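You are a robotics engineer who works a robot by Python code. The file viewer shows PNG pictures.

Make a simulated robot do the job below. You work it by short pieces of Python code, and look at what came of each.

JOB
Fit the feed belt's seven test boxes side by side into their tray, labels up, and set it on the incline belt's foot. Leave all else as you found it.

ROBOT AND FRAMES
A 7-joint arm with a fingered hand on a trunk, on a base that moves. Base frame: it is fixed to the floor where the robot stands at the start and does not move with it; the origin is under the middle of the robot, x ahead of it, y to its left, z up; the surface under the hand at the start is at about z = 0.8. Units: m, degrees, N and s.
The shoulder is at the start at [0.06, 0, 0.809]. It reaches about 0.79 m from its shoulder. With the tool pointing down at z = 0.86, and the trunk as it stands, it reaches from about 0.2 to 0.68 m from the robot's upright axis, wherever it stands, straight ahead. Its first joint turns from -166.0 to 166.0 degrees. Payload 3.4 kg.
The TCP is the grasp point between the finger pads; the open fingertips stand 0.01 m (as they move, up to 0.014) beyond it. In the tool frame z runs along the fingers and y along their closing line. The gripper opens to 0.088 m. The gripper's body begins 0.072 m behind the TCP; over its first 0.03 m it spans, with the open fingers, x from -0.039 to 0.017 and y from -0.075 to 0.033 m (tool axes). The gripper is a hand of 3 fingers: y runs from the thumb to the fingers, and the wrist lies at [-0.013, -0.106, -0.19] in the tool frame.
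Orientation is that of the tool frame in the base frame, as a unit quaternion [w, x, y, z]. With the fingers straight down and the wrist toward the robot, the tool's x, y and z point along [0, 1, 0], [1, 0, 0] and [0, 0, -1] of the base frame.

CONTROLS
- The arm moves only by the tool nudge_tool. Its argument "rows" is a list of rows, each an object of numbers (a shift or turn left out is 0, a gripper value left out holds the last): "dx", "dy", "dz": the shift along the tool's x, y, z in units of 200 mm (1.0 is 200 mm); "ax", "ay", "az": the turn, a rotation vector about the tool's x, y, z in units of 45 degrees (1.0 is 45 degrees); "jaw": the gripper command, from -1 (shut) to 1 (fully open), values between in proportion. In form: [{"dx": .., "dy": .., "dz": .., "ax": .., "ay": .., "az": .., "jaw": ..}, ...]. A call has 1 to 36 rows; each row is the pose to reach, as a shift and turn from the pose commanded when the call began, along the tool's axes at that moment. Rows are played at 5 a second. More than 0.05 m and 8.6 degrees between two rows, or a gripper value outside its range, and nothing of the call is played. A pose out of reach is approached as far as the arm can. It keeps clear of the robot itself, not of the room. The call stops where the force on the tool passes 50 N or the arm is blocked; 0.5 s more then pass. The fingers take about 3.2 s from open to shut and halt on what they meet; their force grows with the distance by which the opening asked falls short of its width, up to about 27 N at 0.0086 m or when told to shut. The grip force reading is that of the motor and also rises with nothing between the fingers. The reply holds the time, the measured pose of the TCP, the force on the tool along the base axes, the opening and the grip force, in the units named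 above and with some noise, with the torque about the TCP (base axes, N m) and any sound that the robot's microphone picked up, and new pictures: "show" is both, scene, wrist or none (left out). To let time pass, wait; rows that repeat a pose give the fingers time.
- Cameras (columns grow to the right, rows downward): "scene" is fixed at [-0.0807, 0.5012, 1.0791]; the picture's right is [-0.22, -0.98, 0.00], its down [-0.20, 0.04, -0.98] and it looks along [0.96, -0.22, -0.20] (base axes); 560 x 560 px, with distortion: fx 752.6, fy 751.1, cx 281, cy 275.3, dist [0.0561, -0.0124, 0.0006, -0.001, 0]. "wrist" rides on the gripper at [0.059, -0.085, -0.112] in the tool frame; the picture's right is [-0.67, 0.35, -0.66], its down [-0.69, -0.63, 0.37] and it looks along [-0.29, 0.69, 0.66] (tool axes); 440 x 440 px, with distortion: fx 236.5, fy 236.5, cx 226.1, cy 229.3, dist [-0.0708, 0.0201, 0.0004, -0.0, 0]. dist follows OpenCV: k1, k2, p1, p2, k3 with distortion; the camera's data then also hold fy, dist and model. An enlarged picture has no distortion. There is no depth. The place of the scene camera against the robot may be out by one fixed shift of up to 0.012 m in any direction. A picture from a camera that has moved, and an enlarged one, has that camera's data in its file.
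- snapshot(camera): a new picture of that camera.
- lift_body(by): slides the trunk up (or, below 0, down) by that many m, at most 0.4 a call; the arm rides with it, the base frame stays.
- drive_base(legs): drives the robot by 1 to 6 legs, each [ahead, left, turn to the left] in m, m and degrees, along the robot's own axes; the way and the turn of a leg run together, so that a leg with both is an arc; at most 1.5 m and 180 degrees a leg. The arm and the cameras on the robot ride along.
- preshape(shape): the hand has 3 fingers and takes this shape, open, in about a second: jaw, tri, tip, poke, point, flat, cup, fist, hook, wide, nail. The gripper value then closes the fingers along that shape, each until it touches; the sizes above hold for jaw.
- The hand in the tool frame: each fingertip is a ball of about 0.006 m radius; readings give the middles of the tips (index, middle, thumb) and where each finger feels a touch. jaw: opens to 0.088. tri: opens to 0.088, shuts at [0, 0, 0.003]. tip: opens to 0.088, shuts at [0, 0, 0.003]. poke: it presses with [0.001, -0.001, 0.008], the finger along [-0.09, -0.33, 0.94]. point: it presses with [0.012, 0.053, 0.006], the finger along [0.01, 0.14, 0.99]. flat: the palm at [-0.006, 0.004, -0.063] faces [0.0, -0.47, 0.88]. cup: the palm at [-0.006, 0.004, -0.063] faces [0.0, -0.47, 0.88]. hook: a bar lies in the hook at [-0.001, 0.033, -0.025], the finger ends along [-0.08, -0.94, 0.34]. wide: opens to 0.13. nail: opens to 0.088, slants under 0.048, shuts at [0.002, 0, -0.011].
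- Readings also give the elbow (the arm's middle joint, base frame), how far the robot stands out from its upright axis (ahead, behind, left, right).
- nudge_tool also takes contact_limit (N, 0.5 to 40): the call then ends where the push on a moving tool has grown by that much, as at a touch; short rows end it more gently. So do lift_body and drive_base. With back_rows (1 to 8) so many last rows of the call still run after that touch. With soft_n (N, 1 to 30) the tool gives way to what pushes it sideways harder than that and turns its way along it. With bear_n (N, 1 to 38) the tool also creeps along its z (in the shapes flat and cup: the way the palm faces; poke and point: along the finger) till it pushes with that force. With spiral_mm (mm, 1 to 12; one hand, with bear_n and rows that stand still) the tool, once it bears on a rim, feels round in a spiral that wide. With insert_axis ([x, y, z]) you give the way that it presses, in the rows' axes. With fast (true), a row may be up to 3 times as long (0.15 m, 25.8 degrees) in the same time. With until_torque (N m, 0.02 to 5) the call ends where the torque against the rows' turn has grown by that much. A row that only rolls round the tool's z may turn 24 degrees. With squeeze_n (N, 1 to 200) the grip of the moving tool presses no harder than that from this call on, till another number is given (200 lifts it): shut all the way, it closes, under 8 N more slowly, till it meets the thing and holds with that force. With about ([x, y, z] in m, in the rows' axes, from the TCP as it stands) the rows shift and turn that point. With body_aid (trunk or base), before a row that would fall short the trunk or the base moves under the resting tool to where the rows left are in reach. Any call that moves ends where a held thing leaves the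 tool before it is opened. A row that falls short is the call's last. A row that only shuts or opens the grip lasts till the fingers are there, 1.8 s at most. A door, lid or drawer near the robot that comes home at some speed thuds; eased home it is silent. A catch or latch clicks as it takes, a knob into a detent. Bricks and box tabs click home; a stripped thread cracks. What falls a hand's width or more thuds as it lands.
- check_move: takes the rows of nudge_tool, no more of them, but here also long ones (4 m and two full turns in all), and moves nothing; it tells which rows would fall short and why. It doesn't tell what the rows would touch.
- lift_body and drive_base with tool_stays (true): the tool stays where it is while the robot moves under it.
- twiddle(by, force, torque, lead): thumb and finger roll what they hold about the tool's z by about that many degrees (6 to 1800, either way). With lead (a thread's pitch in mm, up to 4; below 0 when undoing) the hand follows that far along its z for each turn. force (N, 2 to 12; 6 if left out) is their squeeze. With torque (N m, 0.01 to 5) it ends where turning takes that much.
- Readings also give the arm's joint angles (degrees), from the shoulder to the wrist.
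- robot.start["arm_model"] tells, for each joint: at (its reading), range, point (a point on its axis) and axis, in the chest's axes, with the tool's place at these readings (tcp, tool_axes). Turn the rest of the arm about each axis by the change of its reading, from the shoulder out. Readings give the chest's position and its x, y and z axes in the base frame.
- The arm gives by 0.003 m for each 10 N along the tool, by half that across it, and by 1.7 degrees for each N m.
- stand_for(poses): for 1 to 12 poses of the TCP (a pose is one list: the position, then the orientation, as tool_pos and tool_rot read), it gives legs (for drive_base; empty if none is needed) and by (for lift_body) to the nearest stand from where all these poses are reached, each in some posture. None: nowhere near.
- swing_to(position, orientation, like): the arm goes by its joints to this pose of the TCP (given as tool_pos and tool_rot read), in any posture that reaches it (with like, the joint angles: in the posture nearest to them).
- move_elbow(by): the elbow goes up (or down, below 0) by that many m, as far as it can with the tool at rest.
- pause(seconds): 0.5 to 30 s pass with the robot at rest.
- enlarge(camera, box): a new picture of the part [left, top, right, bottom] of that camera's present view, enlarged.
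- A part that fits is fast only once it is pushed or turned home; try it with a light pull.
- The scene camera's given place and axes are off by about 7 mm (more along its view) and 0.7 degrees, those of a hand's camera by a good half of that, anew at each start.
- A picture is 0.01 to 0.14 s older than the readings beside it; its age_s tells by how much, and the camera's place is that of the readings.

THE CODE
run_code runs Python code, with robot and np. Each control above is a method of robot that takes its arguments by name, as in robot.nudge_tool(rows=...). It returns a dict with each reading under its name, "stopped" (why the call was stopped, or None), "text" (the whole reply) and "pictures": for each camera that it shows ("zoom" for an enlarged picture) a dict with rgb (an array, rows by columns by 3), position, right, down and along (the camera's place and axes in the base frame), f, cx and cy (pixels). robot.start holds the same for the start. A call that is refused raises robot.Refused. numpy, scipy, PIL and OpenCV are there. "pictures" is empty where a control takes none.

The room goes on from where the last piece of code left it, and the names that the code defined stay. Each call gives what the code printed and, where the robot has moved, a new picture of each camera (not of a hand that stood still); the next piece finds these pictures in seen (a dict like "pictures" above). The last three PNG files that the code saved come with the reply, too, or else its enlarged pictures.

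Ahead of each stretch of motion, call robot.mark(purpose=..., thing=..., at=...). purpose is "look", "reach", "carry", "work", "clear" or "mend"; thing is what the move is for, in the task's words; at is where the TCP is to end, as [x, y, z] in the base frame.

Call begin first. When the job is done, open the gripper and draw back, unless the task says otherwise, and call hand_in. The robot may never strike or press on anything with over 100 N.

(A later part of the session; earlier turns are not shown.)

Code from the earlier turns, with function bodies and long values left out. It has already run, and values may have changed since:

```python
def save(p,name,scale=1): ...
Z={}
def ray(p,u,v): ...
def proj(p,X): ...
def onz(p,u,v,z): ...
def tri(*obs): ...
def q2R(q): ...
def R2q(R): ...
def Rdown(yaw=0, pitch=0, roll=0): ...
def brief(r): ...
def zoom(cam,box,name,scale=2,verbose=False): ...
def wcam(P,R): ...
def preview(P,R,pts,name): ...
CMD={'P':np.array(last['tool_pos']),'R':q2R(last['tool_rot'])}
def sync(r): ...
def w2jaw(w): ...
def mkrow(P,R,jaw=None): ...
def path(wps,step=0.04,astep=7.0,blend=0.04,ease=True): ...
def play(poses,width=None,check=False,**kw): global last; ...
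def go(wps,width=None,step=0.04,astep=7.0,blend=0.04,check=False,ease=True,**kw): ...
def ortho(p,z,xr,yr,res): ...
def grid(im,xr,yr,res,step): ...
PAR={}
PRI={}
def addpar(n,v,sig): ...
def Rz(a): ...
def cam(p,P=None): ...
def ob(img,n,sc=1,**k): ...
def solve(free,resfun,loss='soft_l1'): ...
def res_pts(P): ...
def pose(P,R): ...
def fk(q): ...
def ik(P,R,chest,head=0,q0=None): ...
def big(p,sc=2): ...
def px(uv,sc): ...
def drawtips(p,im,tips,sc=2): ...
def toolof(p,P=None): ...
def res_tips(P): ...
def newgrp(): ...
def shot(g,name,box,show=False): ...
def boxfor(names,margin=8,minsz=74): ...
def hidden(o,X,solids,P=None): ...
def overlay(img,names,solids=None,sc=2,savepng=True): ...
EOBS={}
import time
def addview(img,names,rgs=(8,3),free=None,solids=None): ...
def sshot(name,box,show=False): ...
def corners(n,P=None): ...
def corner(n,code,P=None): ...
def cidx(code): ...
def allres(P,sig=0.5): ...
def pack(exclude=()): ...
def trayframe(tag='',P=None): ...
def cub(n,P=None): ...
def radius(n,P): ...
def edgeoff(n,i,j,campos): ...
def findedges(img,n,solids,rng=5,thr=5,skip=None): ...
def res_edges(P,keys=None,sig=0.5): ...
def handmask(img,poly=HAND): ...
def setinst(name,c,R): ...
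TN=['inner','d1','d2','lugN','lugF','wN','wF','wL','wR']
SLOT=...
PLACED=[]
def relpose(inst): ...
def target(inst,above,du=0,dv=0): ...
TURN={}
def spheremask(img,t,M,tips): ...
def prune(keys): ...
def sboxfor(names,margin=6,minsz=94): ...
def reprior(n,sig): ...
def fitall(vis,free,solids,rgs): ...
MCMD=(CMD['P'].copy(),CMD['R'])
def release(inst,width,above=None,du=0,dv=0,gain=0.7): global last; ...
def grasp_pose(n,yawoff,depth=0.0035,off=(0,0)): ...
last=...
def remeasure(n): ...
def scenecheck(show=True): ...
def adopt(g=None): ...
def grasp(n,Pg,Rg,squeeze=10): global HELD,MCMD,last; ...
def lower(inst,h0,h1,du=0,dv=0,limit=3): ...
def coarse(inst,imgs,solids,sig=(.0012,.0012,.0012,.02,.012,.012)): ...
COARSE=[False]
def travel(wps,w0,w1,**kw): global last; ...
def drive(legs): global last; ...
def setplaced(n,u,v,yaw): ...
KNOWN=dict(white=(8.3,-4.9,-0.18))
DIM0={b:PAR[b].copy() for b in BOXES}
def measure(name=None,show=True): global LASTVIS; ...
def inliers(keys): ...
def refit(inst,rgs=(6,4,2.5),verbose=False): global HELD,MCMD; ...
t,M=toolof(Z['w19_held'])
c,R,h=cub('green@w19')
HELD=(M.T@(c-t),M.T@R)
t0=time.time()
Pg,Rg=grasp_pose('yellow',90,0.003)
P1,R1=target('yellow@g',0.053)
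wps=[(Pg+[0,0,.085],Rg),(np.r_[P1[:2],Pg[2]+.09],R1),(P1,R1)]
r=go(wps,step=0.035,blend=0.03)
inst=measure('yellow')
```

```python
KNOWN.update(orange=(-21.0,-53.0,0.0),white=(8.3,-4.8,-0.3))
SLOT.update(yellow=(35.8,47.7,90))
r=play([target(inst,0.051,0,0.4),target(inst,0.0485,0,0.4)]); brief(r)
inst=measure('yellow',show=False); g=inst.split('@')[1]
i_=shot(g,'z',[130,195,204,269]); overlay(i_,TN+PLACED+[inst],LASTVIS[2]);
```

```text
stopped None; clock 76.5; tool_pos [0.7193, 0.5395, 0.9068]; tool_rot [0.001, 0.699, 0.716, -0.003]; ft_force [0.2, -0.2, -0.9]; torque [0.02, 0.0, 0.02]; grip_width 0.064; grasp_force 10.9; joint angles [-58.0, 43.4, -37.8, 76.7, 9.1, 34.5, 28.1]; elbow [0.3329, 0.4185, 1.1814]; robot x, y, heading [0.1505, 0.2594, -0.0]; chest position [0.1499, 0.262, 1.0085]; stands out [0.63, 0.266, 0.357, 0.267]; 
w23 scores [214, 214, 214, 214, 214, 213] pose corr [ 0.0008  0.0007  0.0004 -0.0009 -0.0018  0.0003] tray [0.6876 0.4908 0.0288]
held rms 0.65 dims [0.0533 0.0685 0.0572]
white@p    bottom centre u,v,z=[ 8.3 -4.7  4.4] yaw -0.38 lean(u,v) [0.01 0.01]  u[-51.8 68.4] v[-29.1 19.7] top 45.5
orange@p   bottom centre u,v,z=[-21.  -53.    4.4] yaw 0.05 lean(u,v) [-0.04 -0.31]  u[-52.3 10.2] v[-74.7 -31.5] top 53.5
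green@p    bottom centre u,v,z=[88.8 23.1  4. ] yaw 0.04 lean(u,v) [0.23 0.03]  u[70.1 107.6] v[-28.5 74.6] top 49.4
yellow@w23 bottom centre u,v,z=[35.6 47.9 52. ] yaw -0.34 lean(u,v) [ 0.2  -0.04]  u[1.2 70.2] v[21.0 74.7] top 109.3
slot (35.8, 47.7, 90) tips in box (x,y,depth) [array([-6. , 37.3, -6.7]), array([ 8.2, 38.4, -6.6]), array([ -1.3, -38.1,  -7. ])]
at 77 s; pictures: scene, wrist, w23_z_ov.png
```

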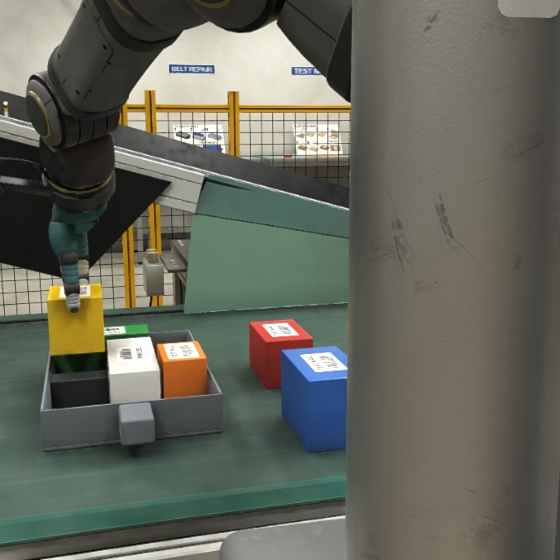

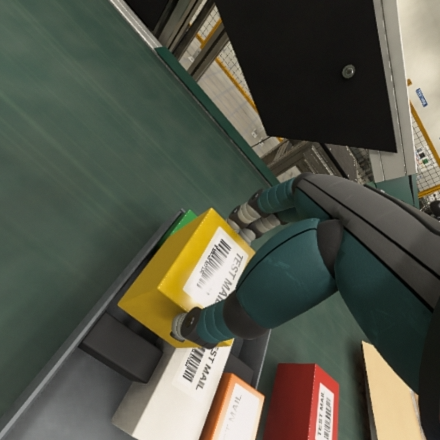

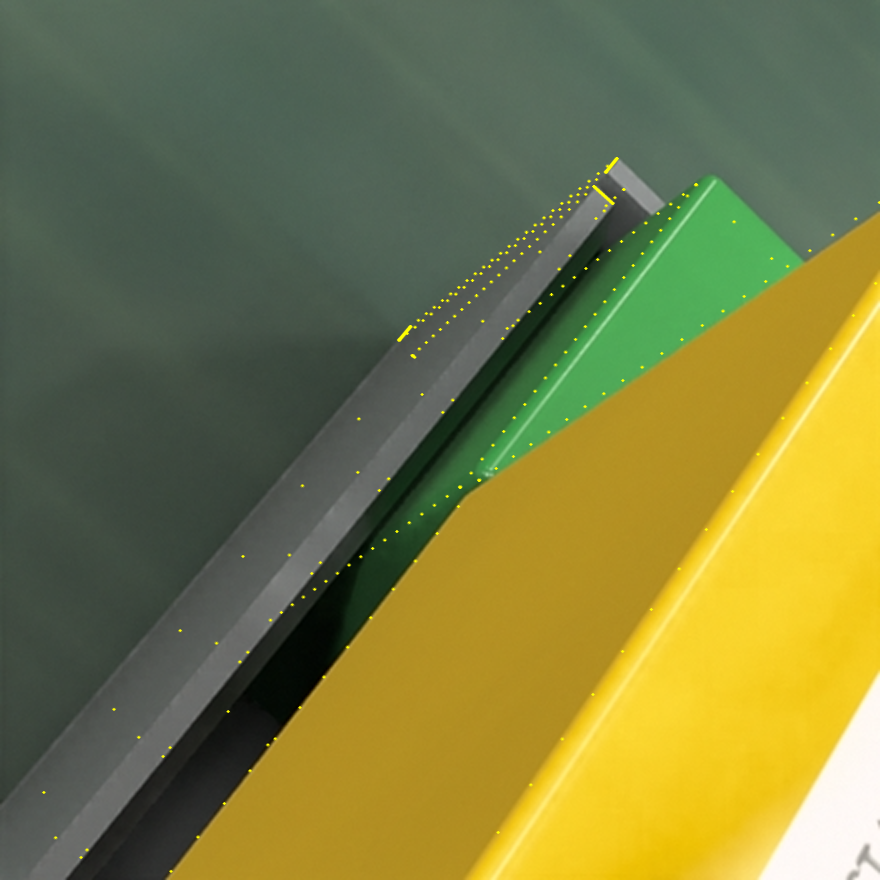

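```python
def intray(img,U,V,z,sc=2):
    o,Rt_=trayframe(); return ((onz(cam(Z[img]),(U+.5)/sc-.5,(V+.5)/sc-.5,o[2]+z/1000)-o)@Rt_*1000).round(1)
a=intray('w23_z',714,173,49.7); b=intray('w23_z',481,473,49.7); print(a,b)
assert a[0]>108.7 and b[0]>71
KNOWN.update(green=(float((a[0]+b[0])/2),23.0,0.0)); SLOT.update(yellow=(36.2,47.7,90))
r=lower(inst,0.045,0.0042,dv=0.3)
inst=measure('yellow')
```

```text
[109.4  74.1  49.7] [72.1 74.1 49.7]
stopped None; clock 79.2; tool_pos [0.7213, 0.5412, 0.8602]; tool_rot [0.005, 0.695, 0.719, -0.001]; ft_force [0.0, 0.0, -0.7]; torque [-0.01, 0.0, -0.02]; grip_width 0.064; grasp_force 11.3; joint angles [-57.5, 47.4, -36.3, 79.1, 9.7, 28.0, 29.0]; elbow [0.3416, 0.4259, 1.1676]; robot x, y, heading [0.1505, 0.2594, -0.0]; chest position [0.1499, 0.262, 1.0085]; stands out [0.63, 0.266, 0.357, 0.267]; 
w24 scores [218, 218, 218, 218, 218, 218] pose corr [ 0.0007  0.0004 -0.0003 -0.0011 -0.0039  0.0011] tray [0.6875 0.4908 0.0288]
held rms 0.52 dims [0.0532 0.0684 0.0571]
white@p    bottom centre u,v,z=[ 8.3 -4.7  4.4] yaw -0.54 lean(u,v) [0.   0.04]  u[-51.9 68.5] v[-29.3 19.8] top 45.4
orange@p   bottom centre u,v,z=[-21.  -53.    4.4] yaw -0.01 lean(u,v) [-0.05 -0.25]  u[-52.2 10.2] v[-74.7 -31.5] top 53.5
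green@p    bottom centre u,v,z=[90.8 23.1  3.9] yaw 0.07 lean(u,v) [-0.19 -0.  ]  u[71.7 109.8] v[-28.5 74.6] top 49.3
yellow@w24 bottom centre u,v,z=[36.8 48.1  6.4] yaw 0.28 lean(u,v) [-0.29  0.37]  u[2.2 71.2] v[21.4 75.2] top 63.9
slot (36.2, 47.7, 90) tips in box (x,y,depth) [array([-5.9, 37.2, -6.5]), array([ 8.3, 38.4, -6.4]), array([ -1.3, -38.1,  -7. ])]
at 79 s; pictures: scene, wrist, w24_tray_ov.png, w24_sh_ov.png
```

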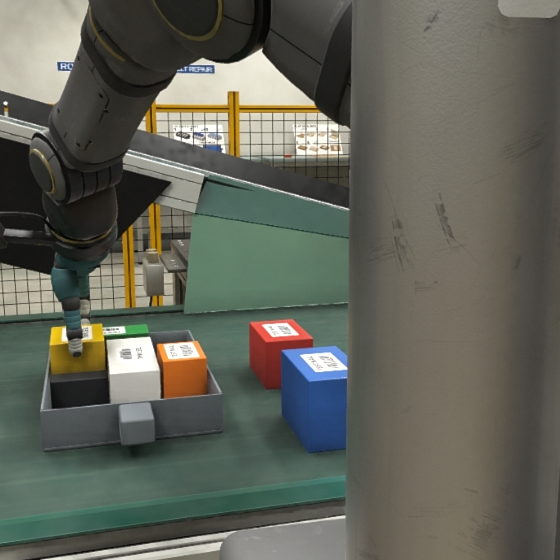

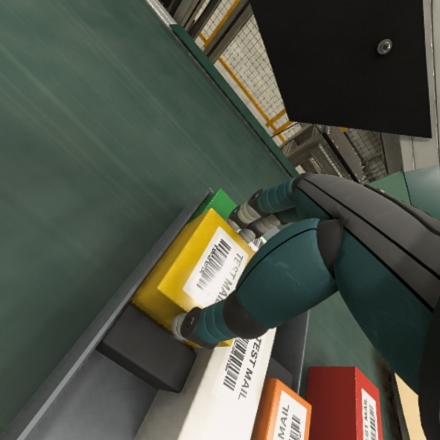

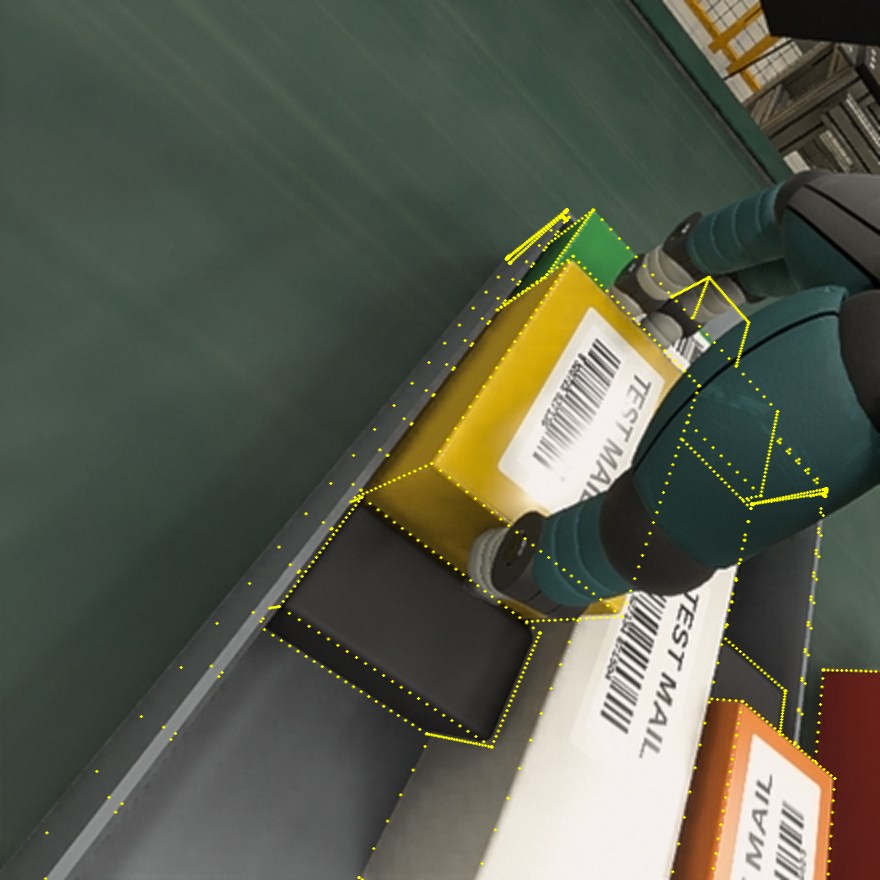

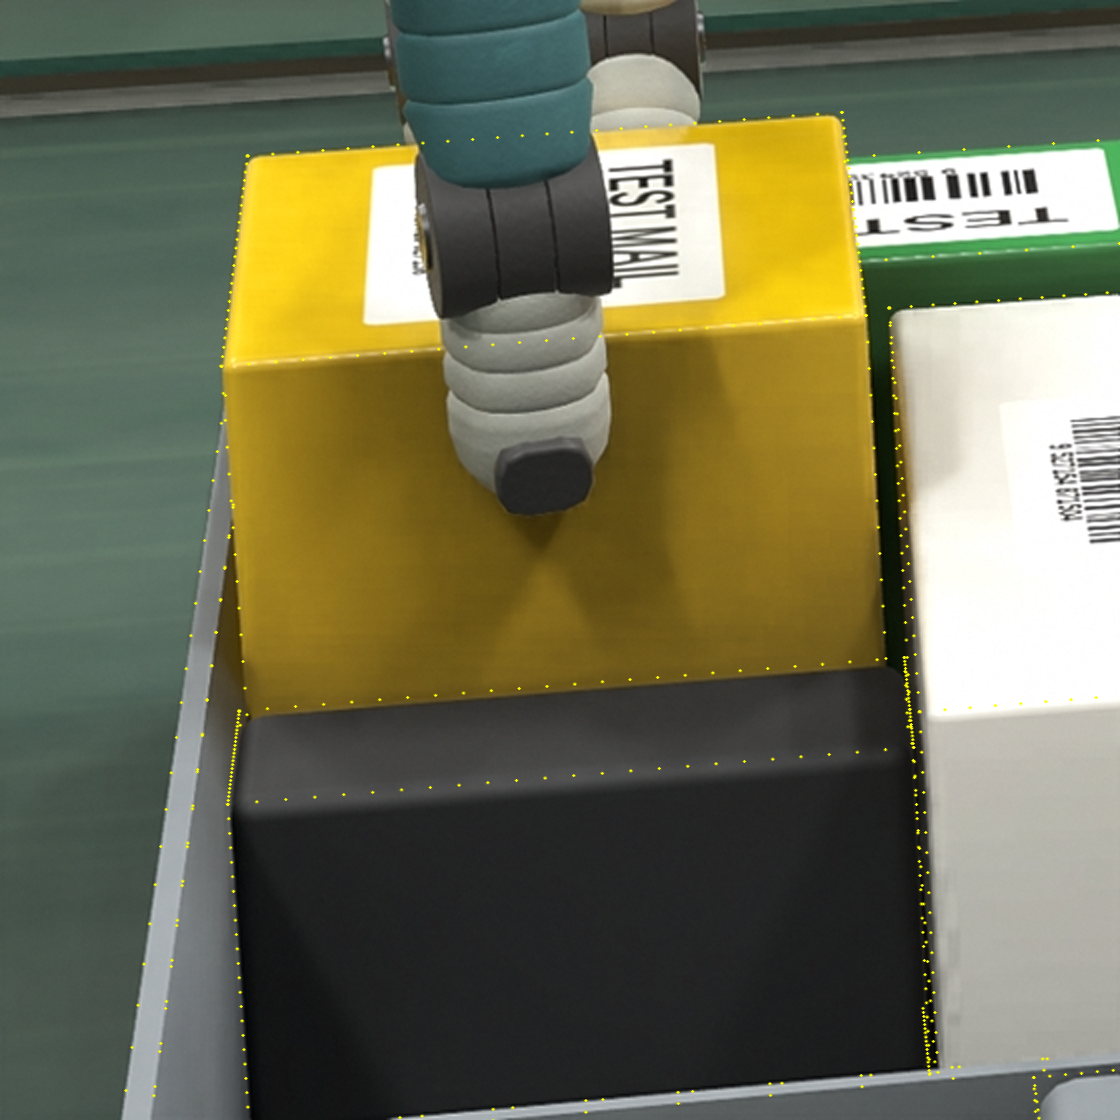

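```python
r_=robot.snapshot(camera='wrist'); print([k for k in r_], r_['text'])
def weigh(n=40):
    F=[]
    for k in range(n):
        r_=robot.snapshot(camera='wrist')
        if 'ft_force' not in r_: return None
        F.append(list(r_['ft_force'])+list(r_['torque']))
    F=np.array(F); print('mean',F.mean(0),'sd',F.std(0)); return F.mean(0)
weigh()
```

```text
['stopped', 'text', 'taken', 'pictures'] taken
at 79 s; pictures: none, as the robot has not moved
```

```python
def weigh(sec=2.0):
    r_=robot.pause(seconds=sec); print('pause',{k:r_[k] for k in r_ if 'force' in k or 'torque' in k}); return np.array(r_.get('mean force',r_['ft_force']))
Fa=weigh()
r=release(inst,0.078)
assert r['grasp_force']<2 and not r['stopped']
print(r.get('mean force'))
Pg,Rg=grasp_pose('purple',-90,0.007)
robot.mark(purpose='reach',thing='purple test box',at=list(Pg))
travel([(CMD['P']+[0,0,.08],CMD['R']),([.66,.2,.97],Rdown(-45)),(Pg+[0,0.01,.09],Rg),(Pg+[0,0,.04],Rg)],0.078,0.088,step=0.045)
Fb=weigh(); print('yellow weighs',Fb-Fa)
e=remeasure('purple')
```

```text
pause {'ft_force': [0.8, 0.0, -1.3], 'mean force': [0.01, 0.14, -0.48], 'torque': [-0.02, 0.0, 0.03], 'grasp_force': 11.0}
released None 0.0782 0.0 [0.2, 0.5, -0.2] None []
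[-0.07, -0.09, -0.13]
stopped None; clock 87.2; tool_pos [0.5345, -0.1048, 0.892]; tool_rot [0.002, 1.0, -0.005, -0.002]; ft_force [-0.3, 0.6, 0.4]; torque [0.02, 0.01, 0.02]; grip_width 0.0844; grasp_force 0.0; joint angles [-9.3, 39.1, -61.9, 102.7, 10.3, 31.1, 44.3]; elbow [0.3893, 0.2593, 1.1997]; robot x, y, heading [0.1505, 0.2594, -0.0]; chest position [0.1512, 0.2609, 1.0092]; stands out [0.463, 0.266, 0.276, 0.427]; 
pause {'ft_force': [-0.2, 0.2, -0.7], 'mean force': [0.04, 0.0, 0.14], 'torque': [0.01, 0.01, -0.02], 'grasp_force': 0.0}
yellow weighs [ 0.03 -0.14  0.62]
w25 [-0.0013 -0.0021  0.0005 -0.0033  0.002  -0.0014] tcp-cmd [-0.0044 -0.0032  0.    ] rot err [-0.45  0.37 -0.3 ] tips [array([  1.3, -54.5,  30.9]), array([-13.1, -54. ,  29.2]), array([-3.1, 46.1, 31.1])]
at 89 s; pictures: scene, wrist, w25_pre_ov.png
```

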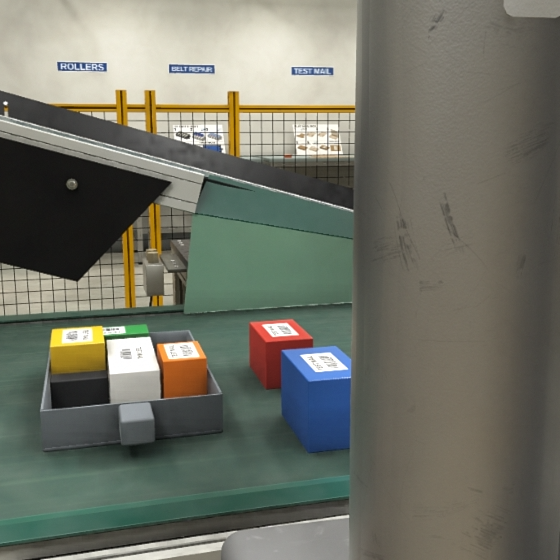

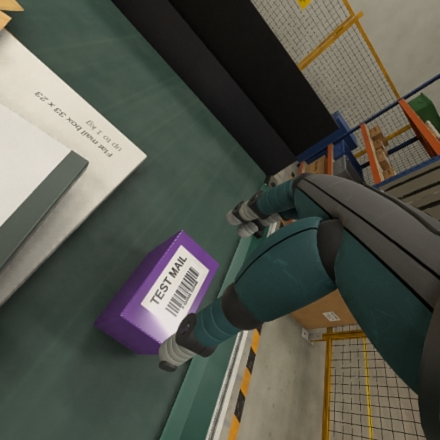

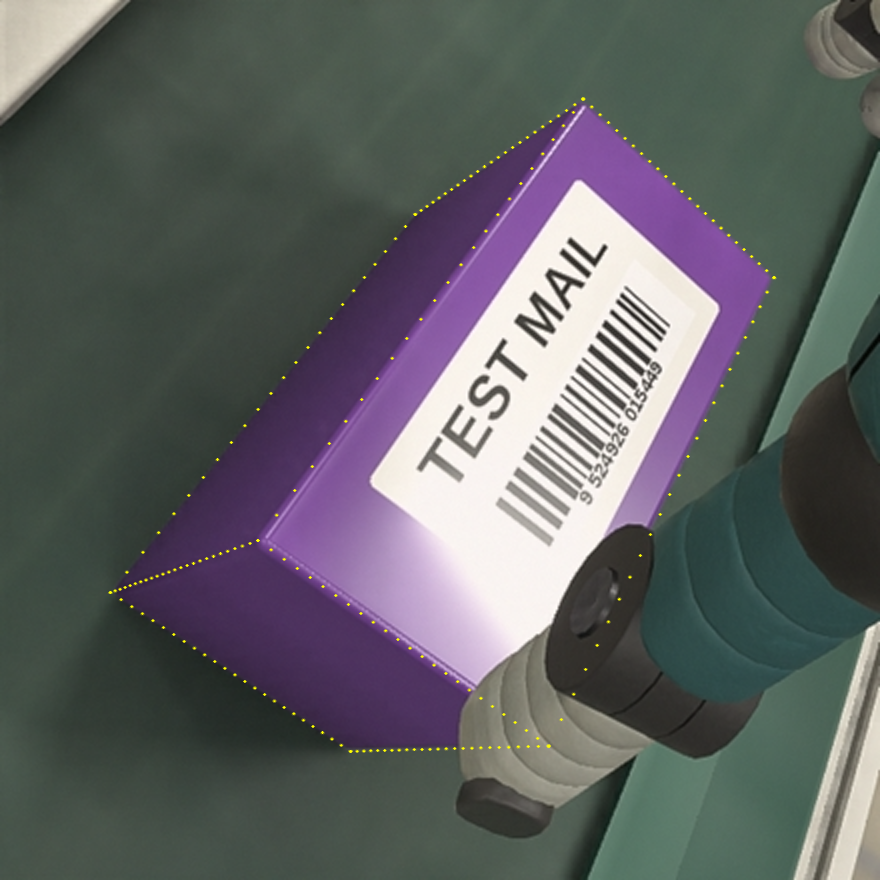

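```python
adopt(); KNOWN.update(yellow=(36.6,48.0,0.2)); SLOT.update(purple=(71.9,-52.8,90))
assert grasp('purple',Pg,Rg,11)
P1,R1=target('purple@g',0.054)
robot.mark(purpose='carry',thing='purple test box',at=list(target('purple@g',0.001)[0]))
wps=[(Pg+[0,0,.115],Rg),([.65,.17,.985],Rdown(-40)),(np.r_[P1[0],P1[1]-.005,.96],R1),(P1,R1)]
assert 'every row' in go(wps,step=0.042,blend=0.035,check=True)['text']
r=go(wps,step=0.042,blend=0.035); brief(r); assert not r['stopped']
COARSE[0]=True; inst=measure('purple'); COARSE[0]=False
```

```text
grasp None 0.0735 11.0 [[0.0056, 0.036, 0.0027], [-0.0089, 0.0359, 0.0026], [-0.0008, -0.0395, -0.0051]] [-0.21, 0.28, 0.68]
every row is in reach
fingertips at the last pose, as now bent (base frame): [[0.801, 0.447, 0.911], [0.803, 0.434, 0.911], [0.717, 0.44, 0.912]]
stopped None; clock 97.2; tool_pos [0.7622, 0.4428, 0.9136]; tool_rot [-0.001, 0.697, 0.717, 0.004]; ft_force [-0.3, -0.6, -1.6]; torque [0.04, -0.02, -0.02]; grip_width 0.0735; grasp_force 10.7; joint angles [-42.2, 39.3, -32.1, 79.3, 15.2, 30.5, 10.2]; elbow [0.3627, 0.3717, 1.1919]; robot x, y, heading [0.1505, 0.2594, -0.0]; chest position [0.1498, 0.2617, 1.0097]; stands out [0.673, 0.266, 0.278, 0.267]; 
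w26 scores [227, 227, 227, 227, 227, 217] pose corr [-0.     -0.0001 -0.0002 -0.0028 -0.0022 -0.0057] tray [0.6876 0.4909 0.0291]
held rms 0.58 dims [0.0431 0.0753 0.058 ]
white@p    bottom centre u,v,z=[ 8.5 -5.   4.4] yaw -0.35 lean(u,v) [-0. -0.]  u[-51.6 68.6] v[-29.3 19.3] top 45.4
orange@p   bottom centre u,v,z=[-20.9 -53.1   4.3] yaw -0.03 lean(u,v) [-0.07  0.  ]  u[-52.3 10.3] v[-74.7 -31.6] top 53.3
green@p    bottom centre u,v,z=[91.5 22.7  3.7] yaw 0.09 lean(u,v) [-0.16  0.13]  u[72.4 110.5] v[-28.5 74.0] top 49.1
yellow@p   bottom centre u,v,z=[36.1 48.1  4.2] yaw 0.27 lean(u,v) [-0.02  0.1 ]  u[1.7 70.5] v[21.4 74.9] top 61.4
purple@w26 bottom centre u,v,z=[ 72.5 -50.5  60. ] yaw -0.04 lean(u,v) [-0.42 -0.95]  u[34.4 110.1] v[-73.1 -28.9] top 118.6
slot (71.9, -52.8, 90) tips in box (x,y,depth) [array([  6.7, -41.3,  -9. ]), array([ -8.2, -42.1,  -9.3]), array([ 1.1, 43.6, -8.2])]
at 97 s; pictures: scene, wrist, w26_tray_ov.png, w26_sh_ov.png
```

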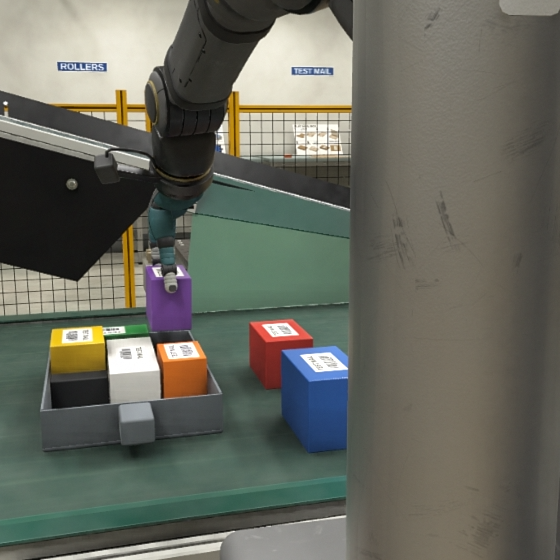

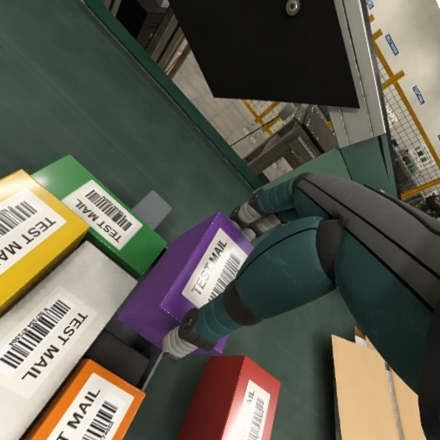

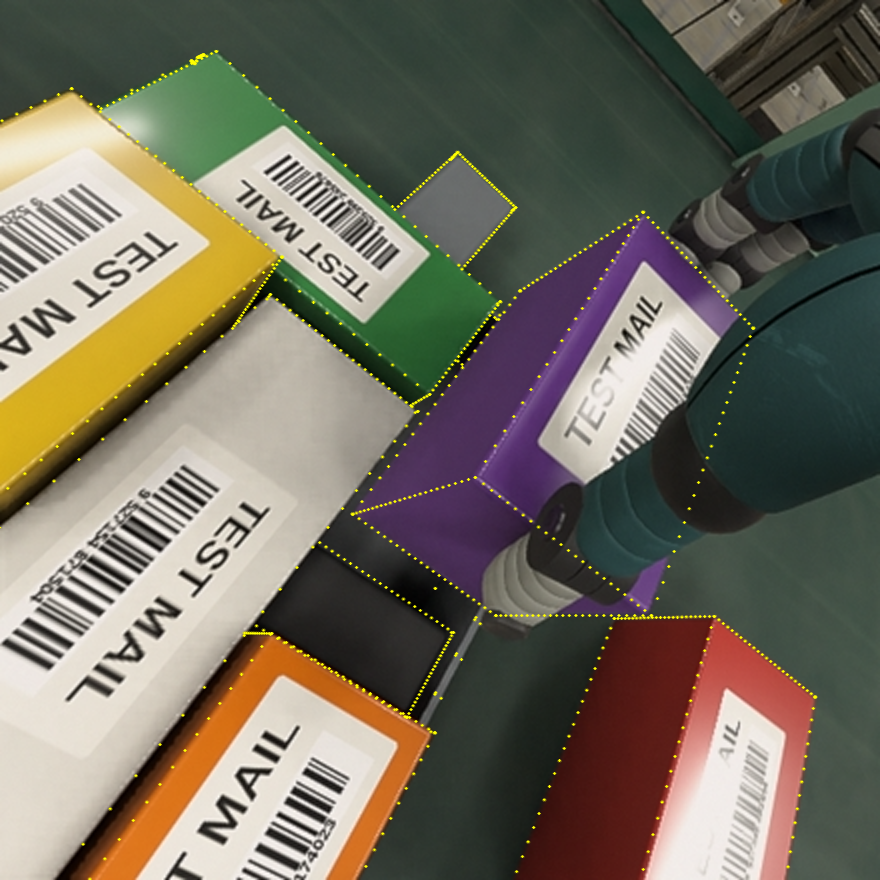

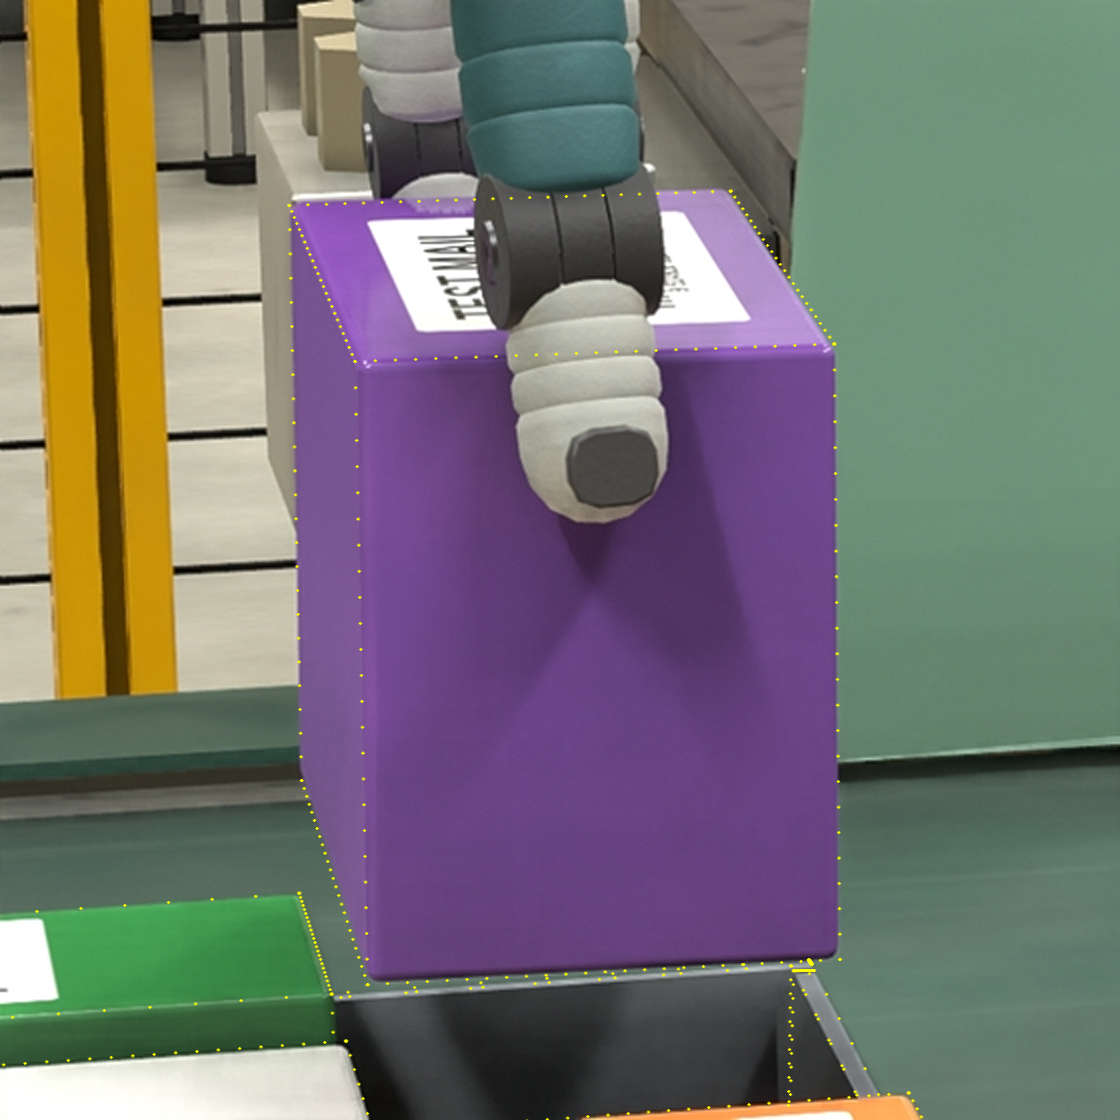

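```python
SLOT.update(purple=(71.4,-52.5,90))
r=lower(inst,0.052,0.0018,du=0.7,dv=-0.8)
inst=measure('purple')
```

```text
stopped None; clock 100.0; tool_pos [0.7623, 0.4419, 0.8579]; tool_rot [0.004, 0.696, 0.718, -0.005]; ft_force [0.1, 0.2, -1.0]; torque [0.0, 0.05, -0.05]; grip_width 0.0745; grasp_force 10.7; joint angles [-41.3, 44.5, -30.1, 81.4, 15.8, 23.8, 10.7]; elbow [0.3763, 0.3827, 1.1745]; robot x, y, heading [0.1505, 0.2594, -0.0]; chest position [0.1498, 0.2618, 1.0097]; stands out [0.673, 0.266, 0.278, 0.267]; 
w27 scores [207, 207, 201, 173, 134, 126] pose corr [-0.0004  0.     -0.0004  0.0017 -0.001   0.0001] tray [0.6876 0.4908 0.0286]
held rms 0.66 dims [0.0432 0.0754 0.0574]
white@p    bottom centre u,v,z=[ 8.4 -5.   4.4] yaw -0.22 lean(u,v) [-0.01 -0.01]  u[-51.6 68.4] v[-29.2 19.2] top 45.5
orange@p   bottom centre u,v,z=[-21.1 -53.1   4.3] yaw -0.03 lean(u,v) [-0.04 -0.06]  u[-52.3 10.1] v[-74.7 -31.5] top 53.3
green@p    bottom centre u,v,z=[91.4 23.1  3.7] yaw 0.15 lean(u,v) [-0.16  0.02]  u[72.3 110.4] v[-28.5 74.8] top 49.1
yellow@p   bottom centre u,v,z=[36.  48.3  4.2] yaw 0.43 lean(u,v) [-0.01  0.09]  u[1.5 70.5] v[21.5 75.2] top 61.4
purple@w27 bottom centre u,v,z=[ 72.1 -52.5   5.7] yaw 0.21 lean(u,v) [-0.4  -0.27]  u[33.9 109.9] v[-74.5 -30.7] top 63.5
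slot (71.4, -52.5, 90) tips in box (x,y,depth) [array([  5.9, -41.6, -10.2]), array([ -8.3, -42.3,  -8.6]), array([-0.6, 44.4, -7.2])]
at 100 s; pictures: scene, wrist, w27_tray_ov.png, w27_sh_ov.png
```

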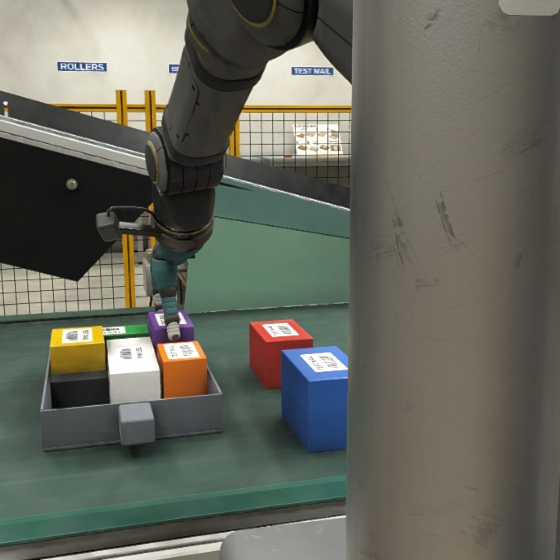

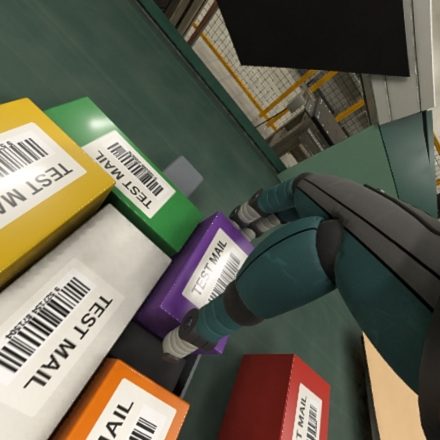

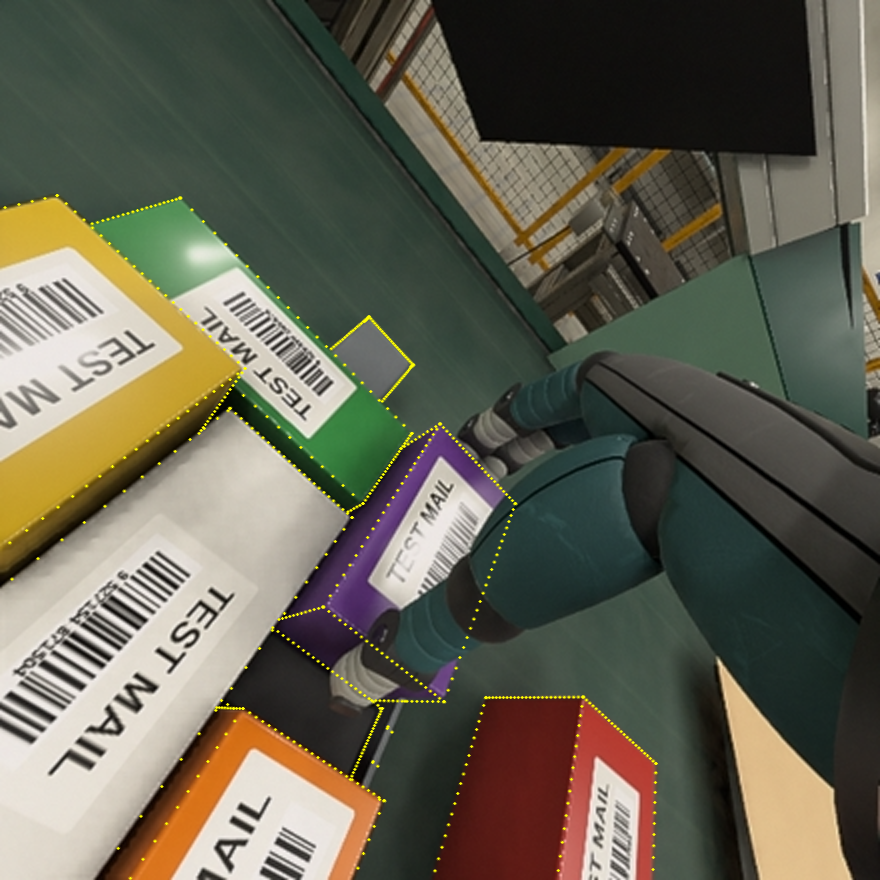

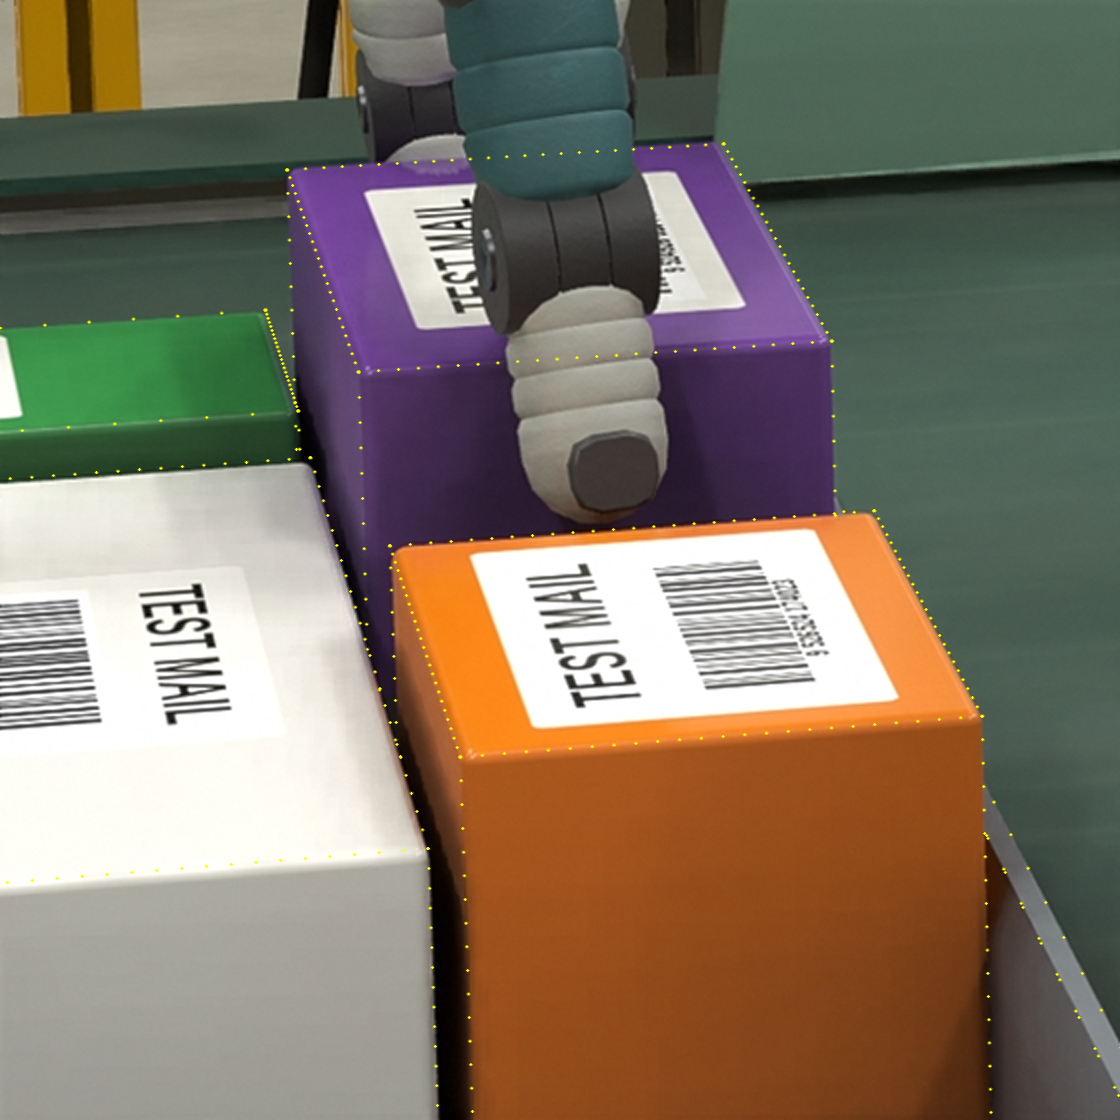

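```python
r=release(inst,0.086,above=0.001)
assert r['grasp_force']<2 and not r['stopped']
KNOWN.update(yellow=(36.1,48.2,0.35),green=(91.2,23.0,0.1),purple=(71.6,-52.5,0.1))
Pg,Rg=grasp_pose('red',90,0.006)
robot.mark(purpose='reach',thing='red test box',at=list(Pg))
travel([(CMD['P']+[0,0,.055],CMD['R']),(Pg+[0,0.005,.075],Rg),(Pg+[0,0,.04],Rg)],0.086,0.072,blend=0.03)
e=remeasure('red'); sshot('chk',[35,270,230,465],True)
```

```text
released None 0.0801 0.1 [-0.2, -0.3, -0.2] None []
stopped None; clock 106.9; tool_pos [0.7208, 0.3212, 0.8938]; tool_rot [0.001, -0.013, 1.0, 0.001]; ft_force [0.4, 0.2, 0.3]; torque [0.02, 0.0, 0.04]; grip_width 0.0718; grasp_force 0.0; joint angles [10.9, 51.0, 11.9, 58.0, 28.7, 76.7, -102.9]; elbow [0.4288, 0.2242, 1.1472]; robot x, y, heading [0.1505, 0.2594, -0.0]; chest position [0.1499, 0.2612, 1.0097]; stands out [0.629, 0.266, 0.277, 0.267]; 
w28 [-0.0023  0.0007  0.0002  0.0019 -0.0004  0.0011] tcp-cmd [ 0.0003 -0.0001  0.0052] rot err [ 0.39 -0.33 -0.11] tips [array([-5.8, 42.6, 36.7]), array([ 8.7, 43.5, 36.7]), array([ -0.1, -41.7,  37.5])]
at 107 s; pictures: scene, wrist, w28_pre_ov.png, chk.png
```

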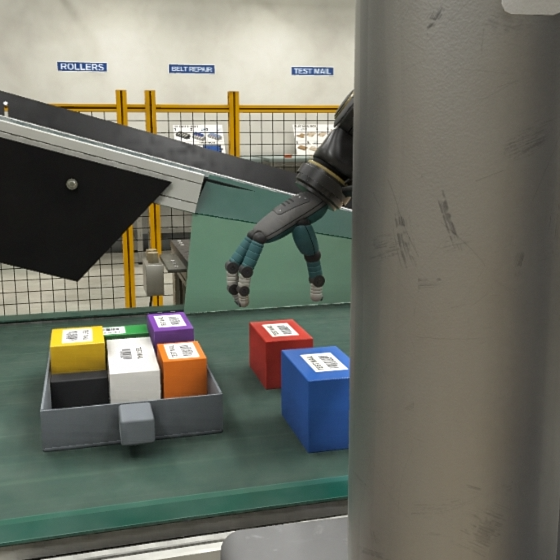

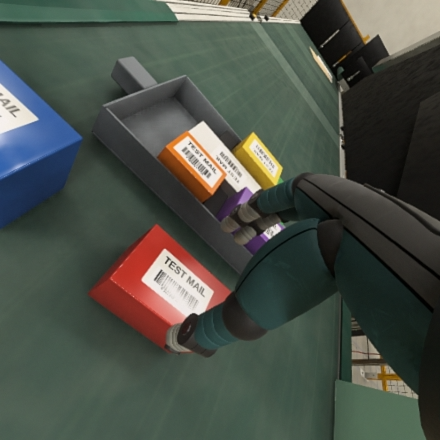

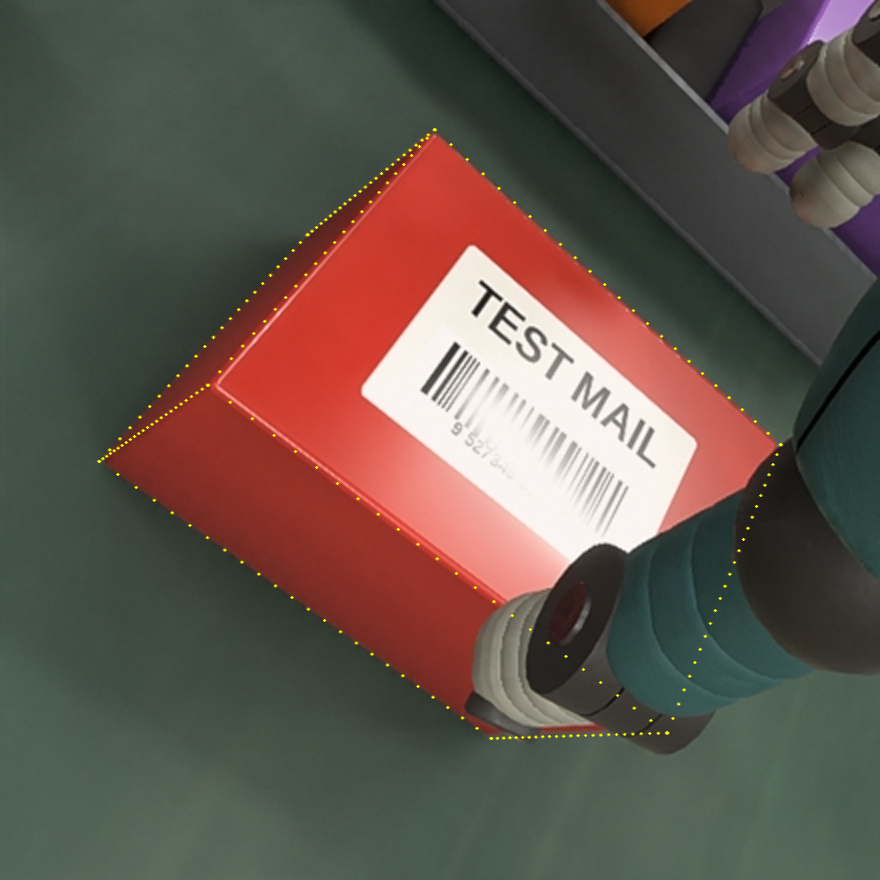

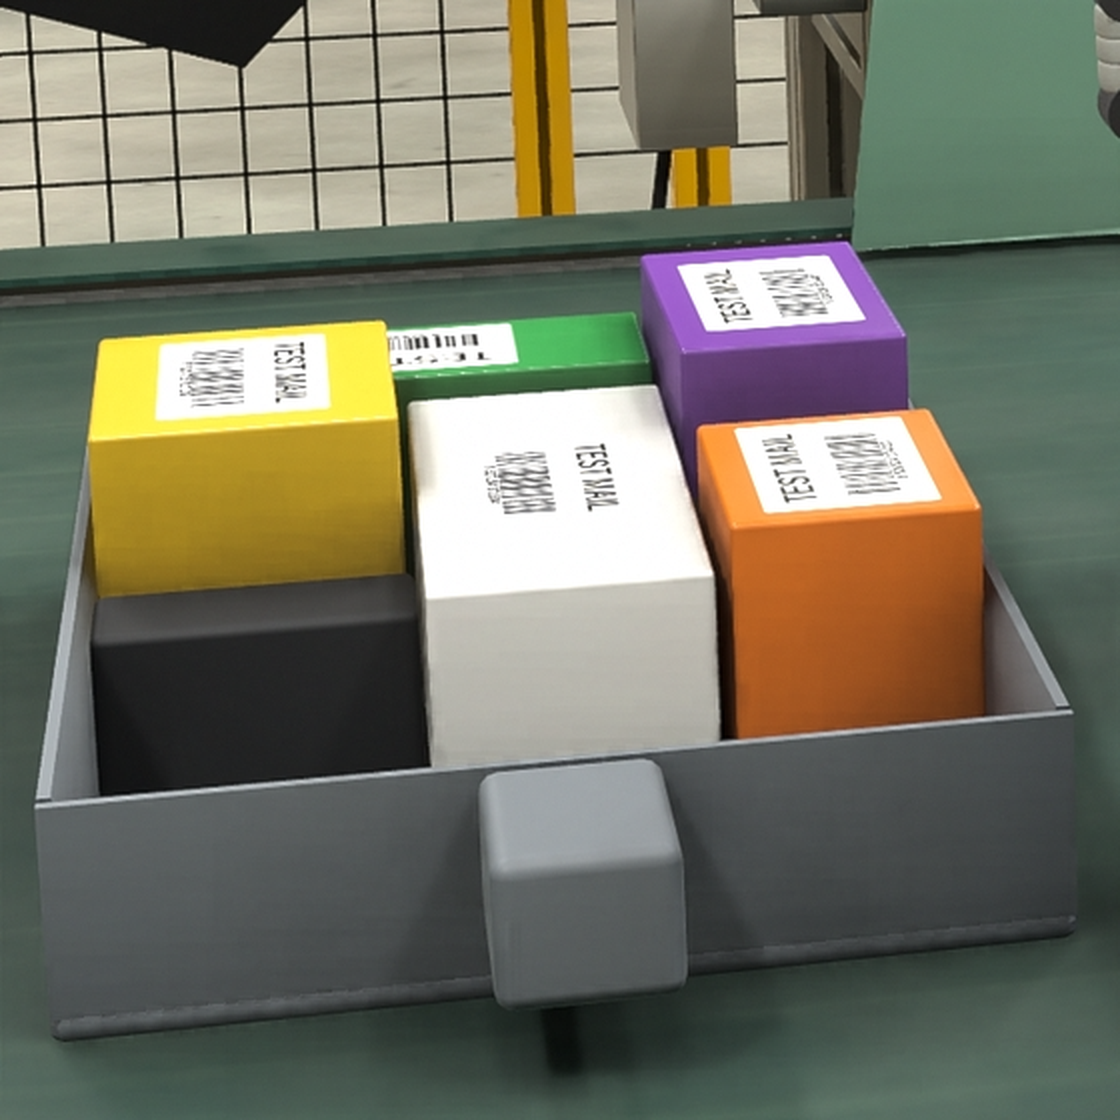

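```python
adopt(); SLOT.update(red=(-67.3,47.9,0)); Pg,Rg=grasp_pose('red',90,0.005)
assert grasp('red',Pg,Rg,11); brief(last); print(Pg)
c,R,h=cub('red'); M=Rg.as_matrix(); HELD=(M.T@(c-np.r_[Pg[:2],last['tool_pos'][2]]),M.T@R)
P1,R1=target('red@g',0.049)
robot.mark(purpose='carry',thing='red test box',at=list(target('red@g',0.001)[0]))
wps=[(Pg+[0,0,.095],Rg),(np.r_[P1[:2],Pg[2]+.095],R1),(P1,R1)]
assert 'every row' in go(wps,step=0.035,blend=0.03,check=True)['text']
r=go(wps,step=0.035,blend=0.03); brief(r); assert not r['stopped']
COARSE[0]=True; inst=measure('red'); COARSE[0]=False
```

```text
grasp None 0.0469 10.8 [[0.0046, 0.0265, 0.0027], [-0.0089, 0.0257, 0.0032], [-0.0007, -0.0272, 0.003]] [0.04, -0.28, -0.06]
stopped None; clock 109.9; tool_pos [0.7214, 0.3232, 0.8493]; tool_rot [0.001, -0.018, 1.0, 0.003]; ft_force [-0.7, -0.2, 0.4]; torque [-0.02, -0.05, 0.01]; grip_width 0.0469; grasp_force 10.8; joint angles [11.0, 55.0, 12.2, 59.6, 28.5, 72.4, -106.2]; elbow [0.44, 0.2226, 1.1333]; robot x, y, heading [0.1505, 0.2594, -0.0]; chest position [0.15, 0.2612, 1.0097]; stands out [0.631, 0.266, 0.277, 0.267]; 
[0.7213 0.3224 0.8488]
every row is in reach
fingertips at the last pose, as now bent (base frame): [[0.612, 0.567, 0.897], [0.626, 0.568, 0.897], [0.619, 0.507, 0.897]]
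stopped None; clock 113.1; tool_pos [0.6177, 0.5375, 0.8998]; tool_rot [0.0, -0.018, 1.0, 0.0]; ft_force [-1.3, 1.0, -0.2]; torque [0.03, -0.01, 0.01]; grip_width 0.0469; grasp_force 11.1; joint angles [-8.8, 33.6, 18.0, 86.6, 32.0, 51.6, -87.5]; elbow [0.3802, 0.2991, 1.2093]; robot x, y, heading [0.1505, 0.2594, -0.0]; chest position [0.1497, 0.2617, 1.0092]; stands out [0.526, 0.266, 0.337, 0.267]; 
w29 scores [175, 175, 174, 174, 174, 174] pose corr [ 0.      0.0001 -0.0007  0.0013 -0.0021 -0.0007] tray [0.6876 0.4908 0.0285]
held rms 0.65 dims [0.0846 0.0527 0.0537]
white@p    bottom centre u,v,z=[ 8.2 -4.9  4.4] yaw -0.29 lean(u,v) [-0.13  0.09]  u[-52.0 68.4] v[-29.1 19.3] top 45.7
orange@p   bottom centre u,v,z=[-20.9 -53.    4.3] yaw -0.06 lean(u,v) [-0.03 -0.15]  u[-52.1 10.3] v[-74.7 -31.5] top 53.4
green@p    bottom centre u,v,z=[90.3 23.   3.7] yaw 1.26 lean(u,v) [-0.18  0.24]  u[70.4 110.1] v[-28.9 75.0] top 49.3
yellow@p   bottom centre u,v,z=[36.3 48.3  4.3] yaw 0.33 lean(u,v) [0.09 0.23]  u[1.9 70.8] v[21.7 75.2] top 61.6
purple@p   bottom centre u,v,z=[ 71.6 -51.8   3.9] yaw 1.05 lean(u,v) [-0.17 -0.08]  u[33.2 109.7] v[-74.0 -29.6] top 61.4
red@w29    bottom centre u,v,z=[-67.8  48.5  51.5] yaw -0.21 lean(u,v) [-0.19  0.4 ]  u[-110.3 -25.3] v[22.1 75.4] top 105.6
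slot (-67.3, 47.9, 0) tips in box (x,y,depth) [array([-5.2, 29.8, -8.7]), array([ 8.6, 31.6, -8. ]), array([  0.5, -30.7,  -8.6])]
at 113 s; pictures: scene, wrist, w29_tray_ov.png, w29_sh_ov.png
```

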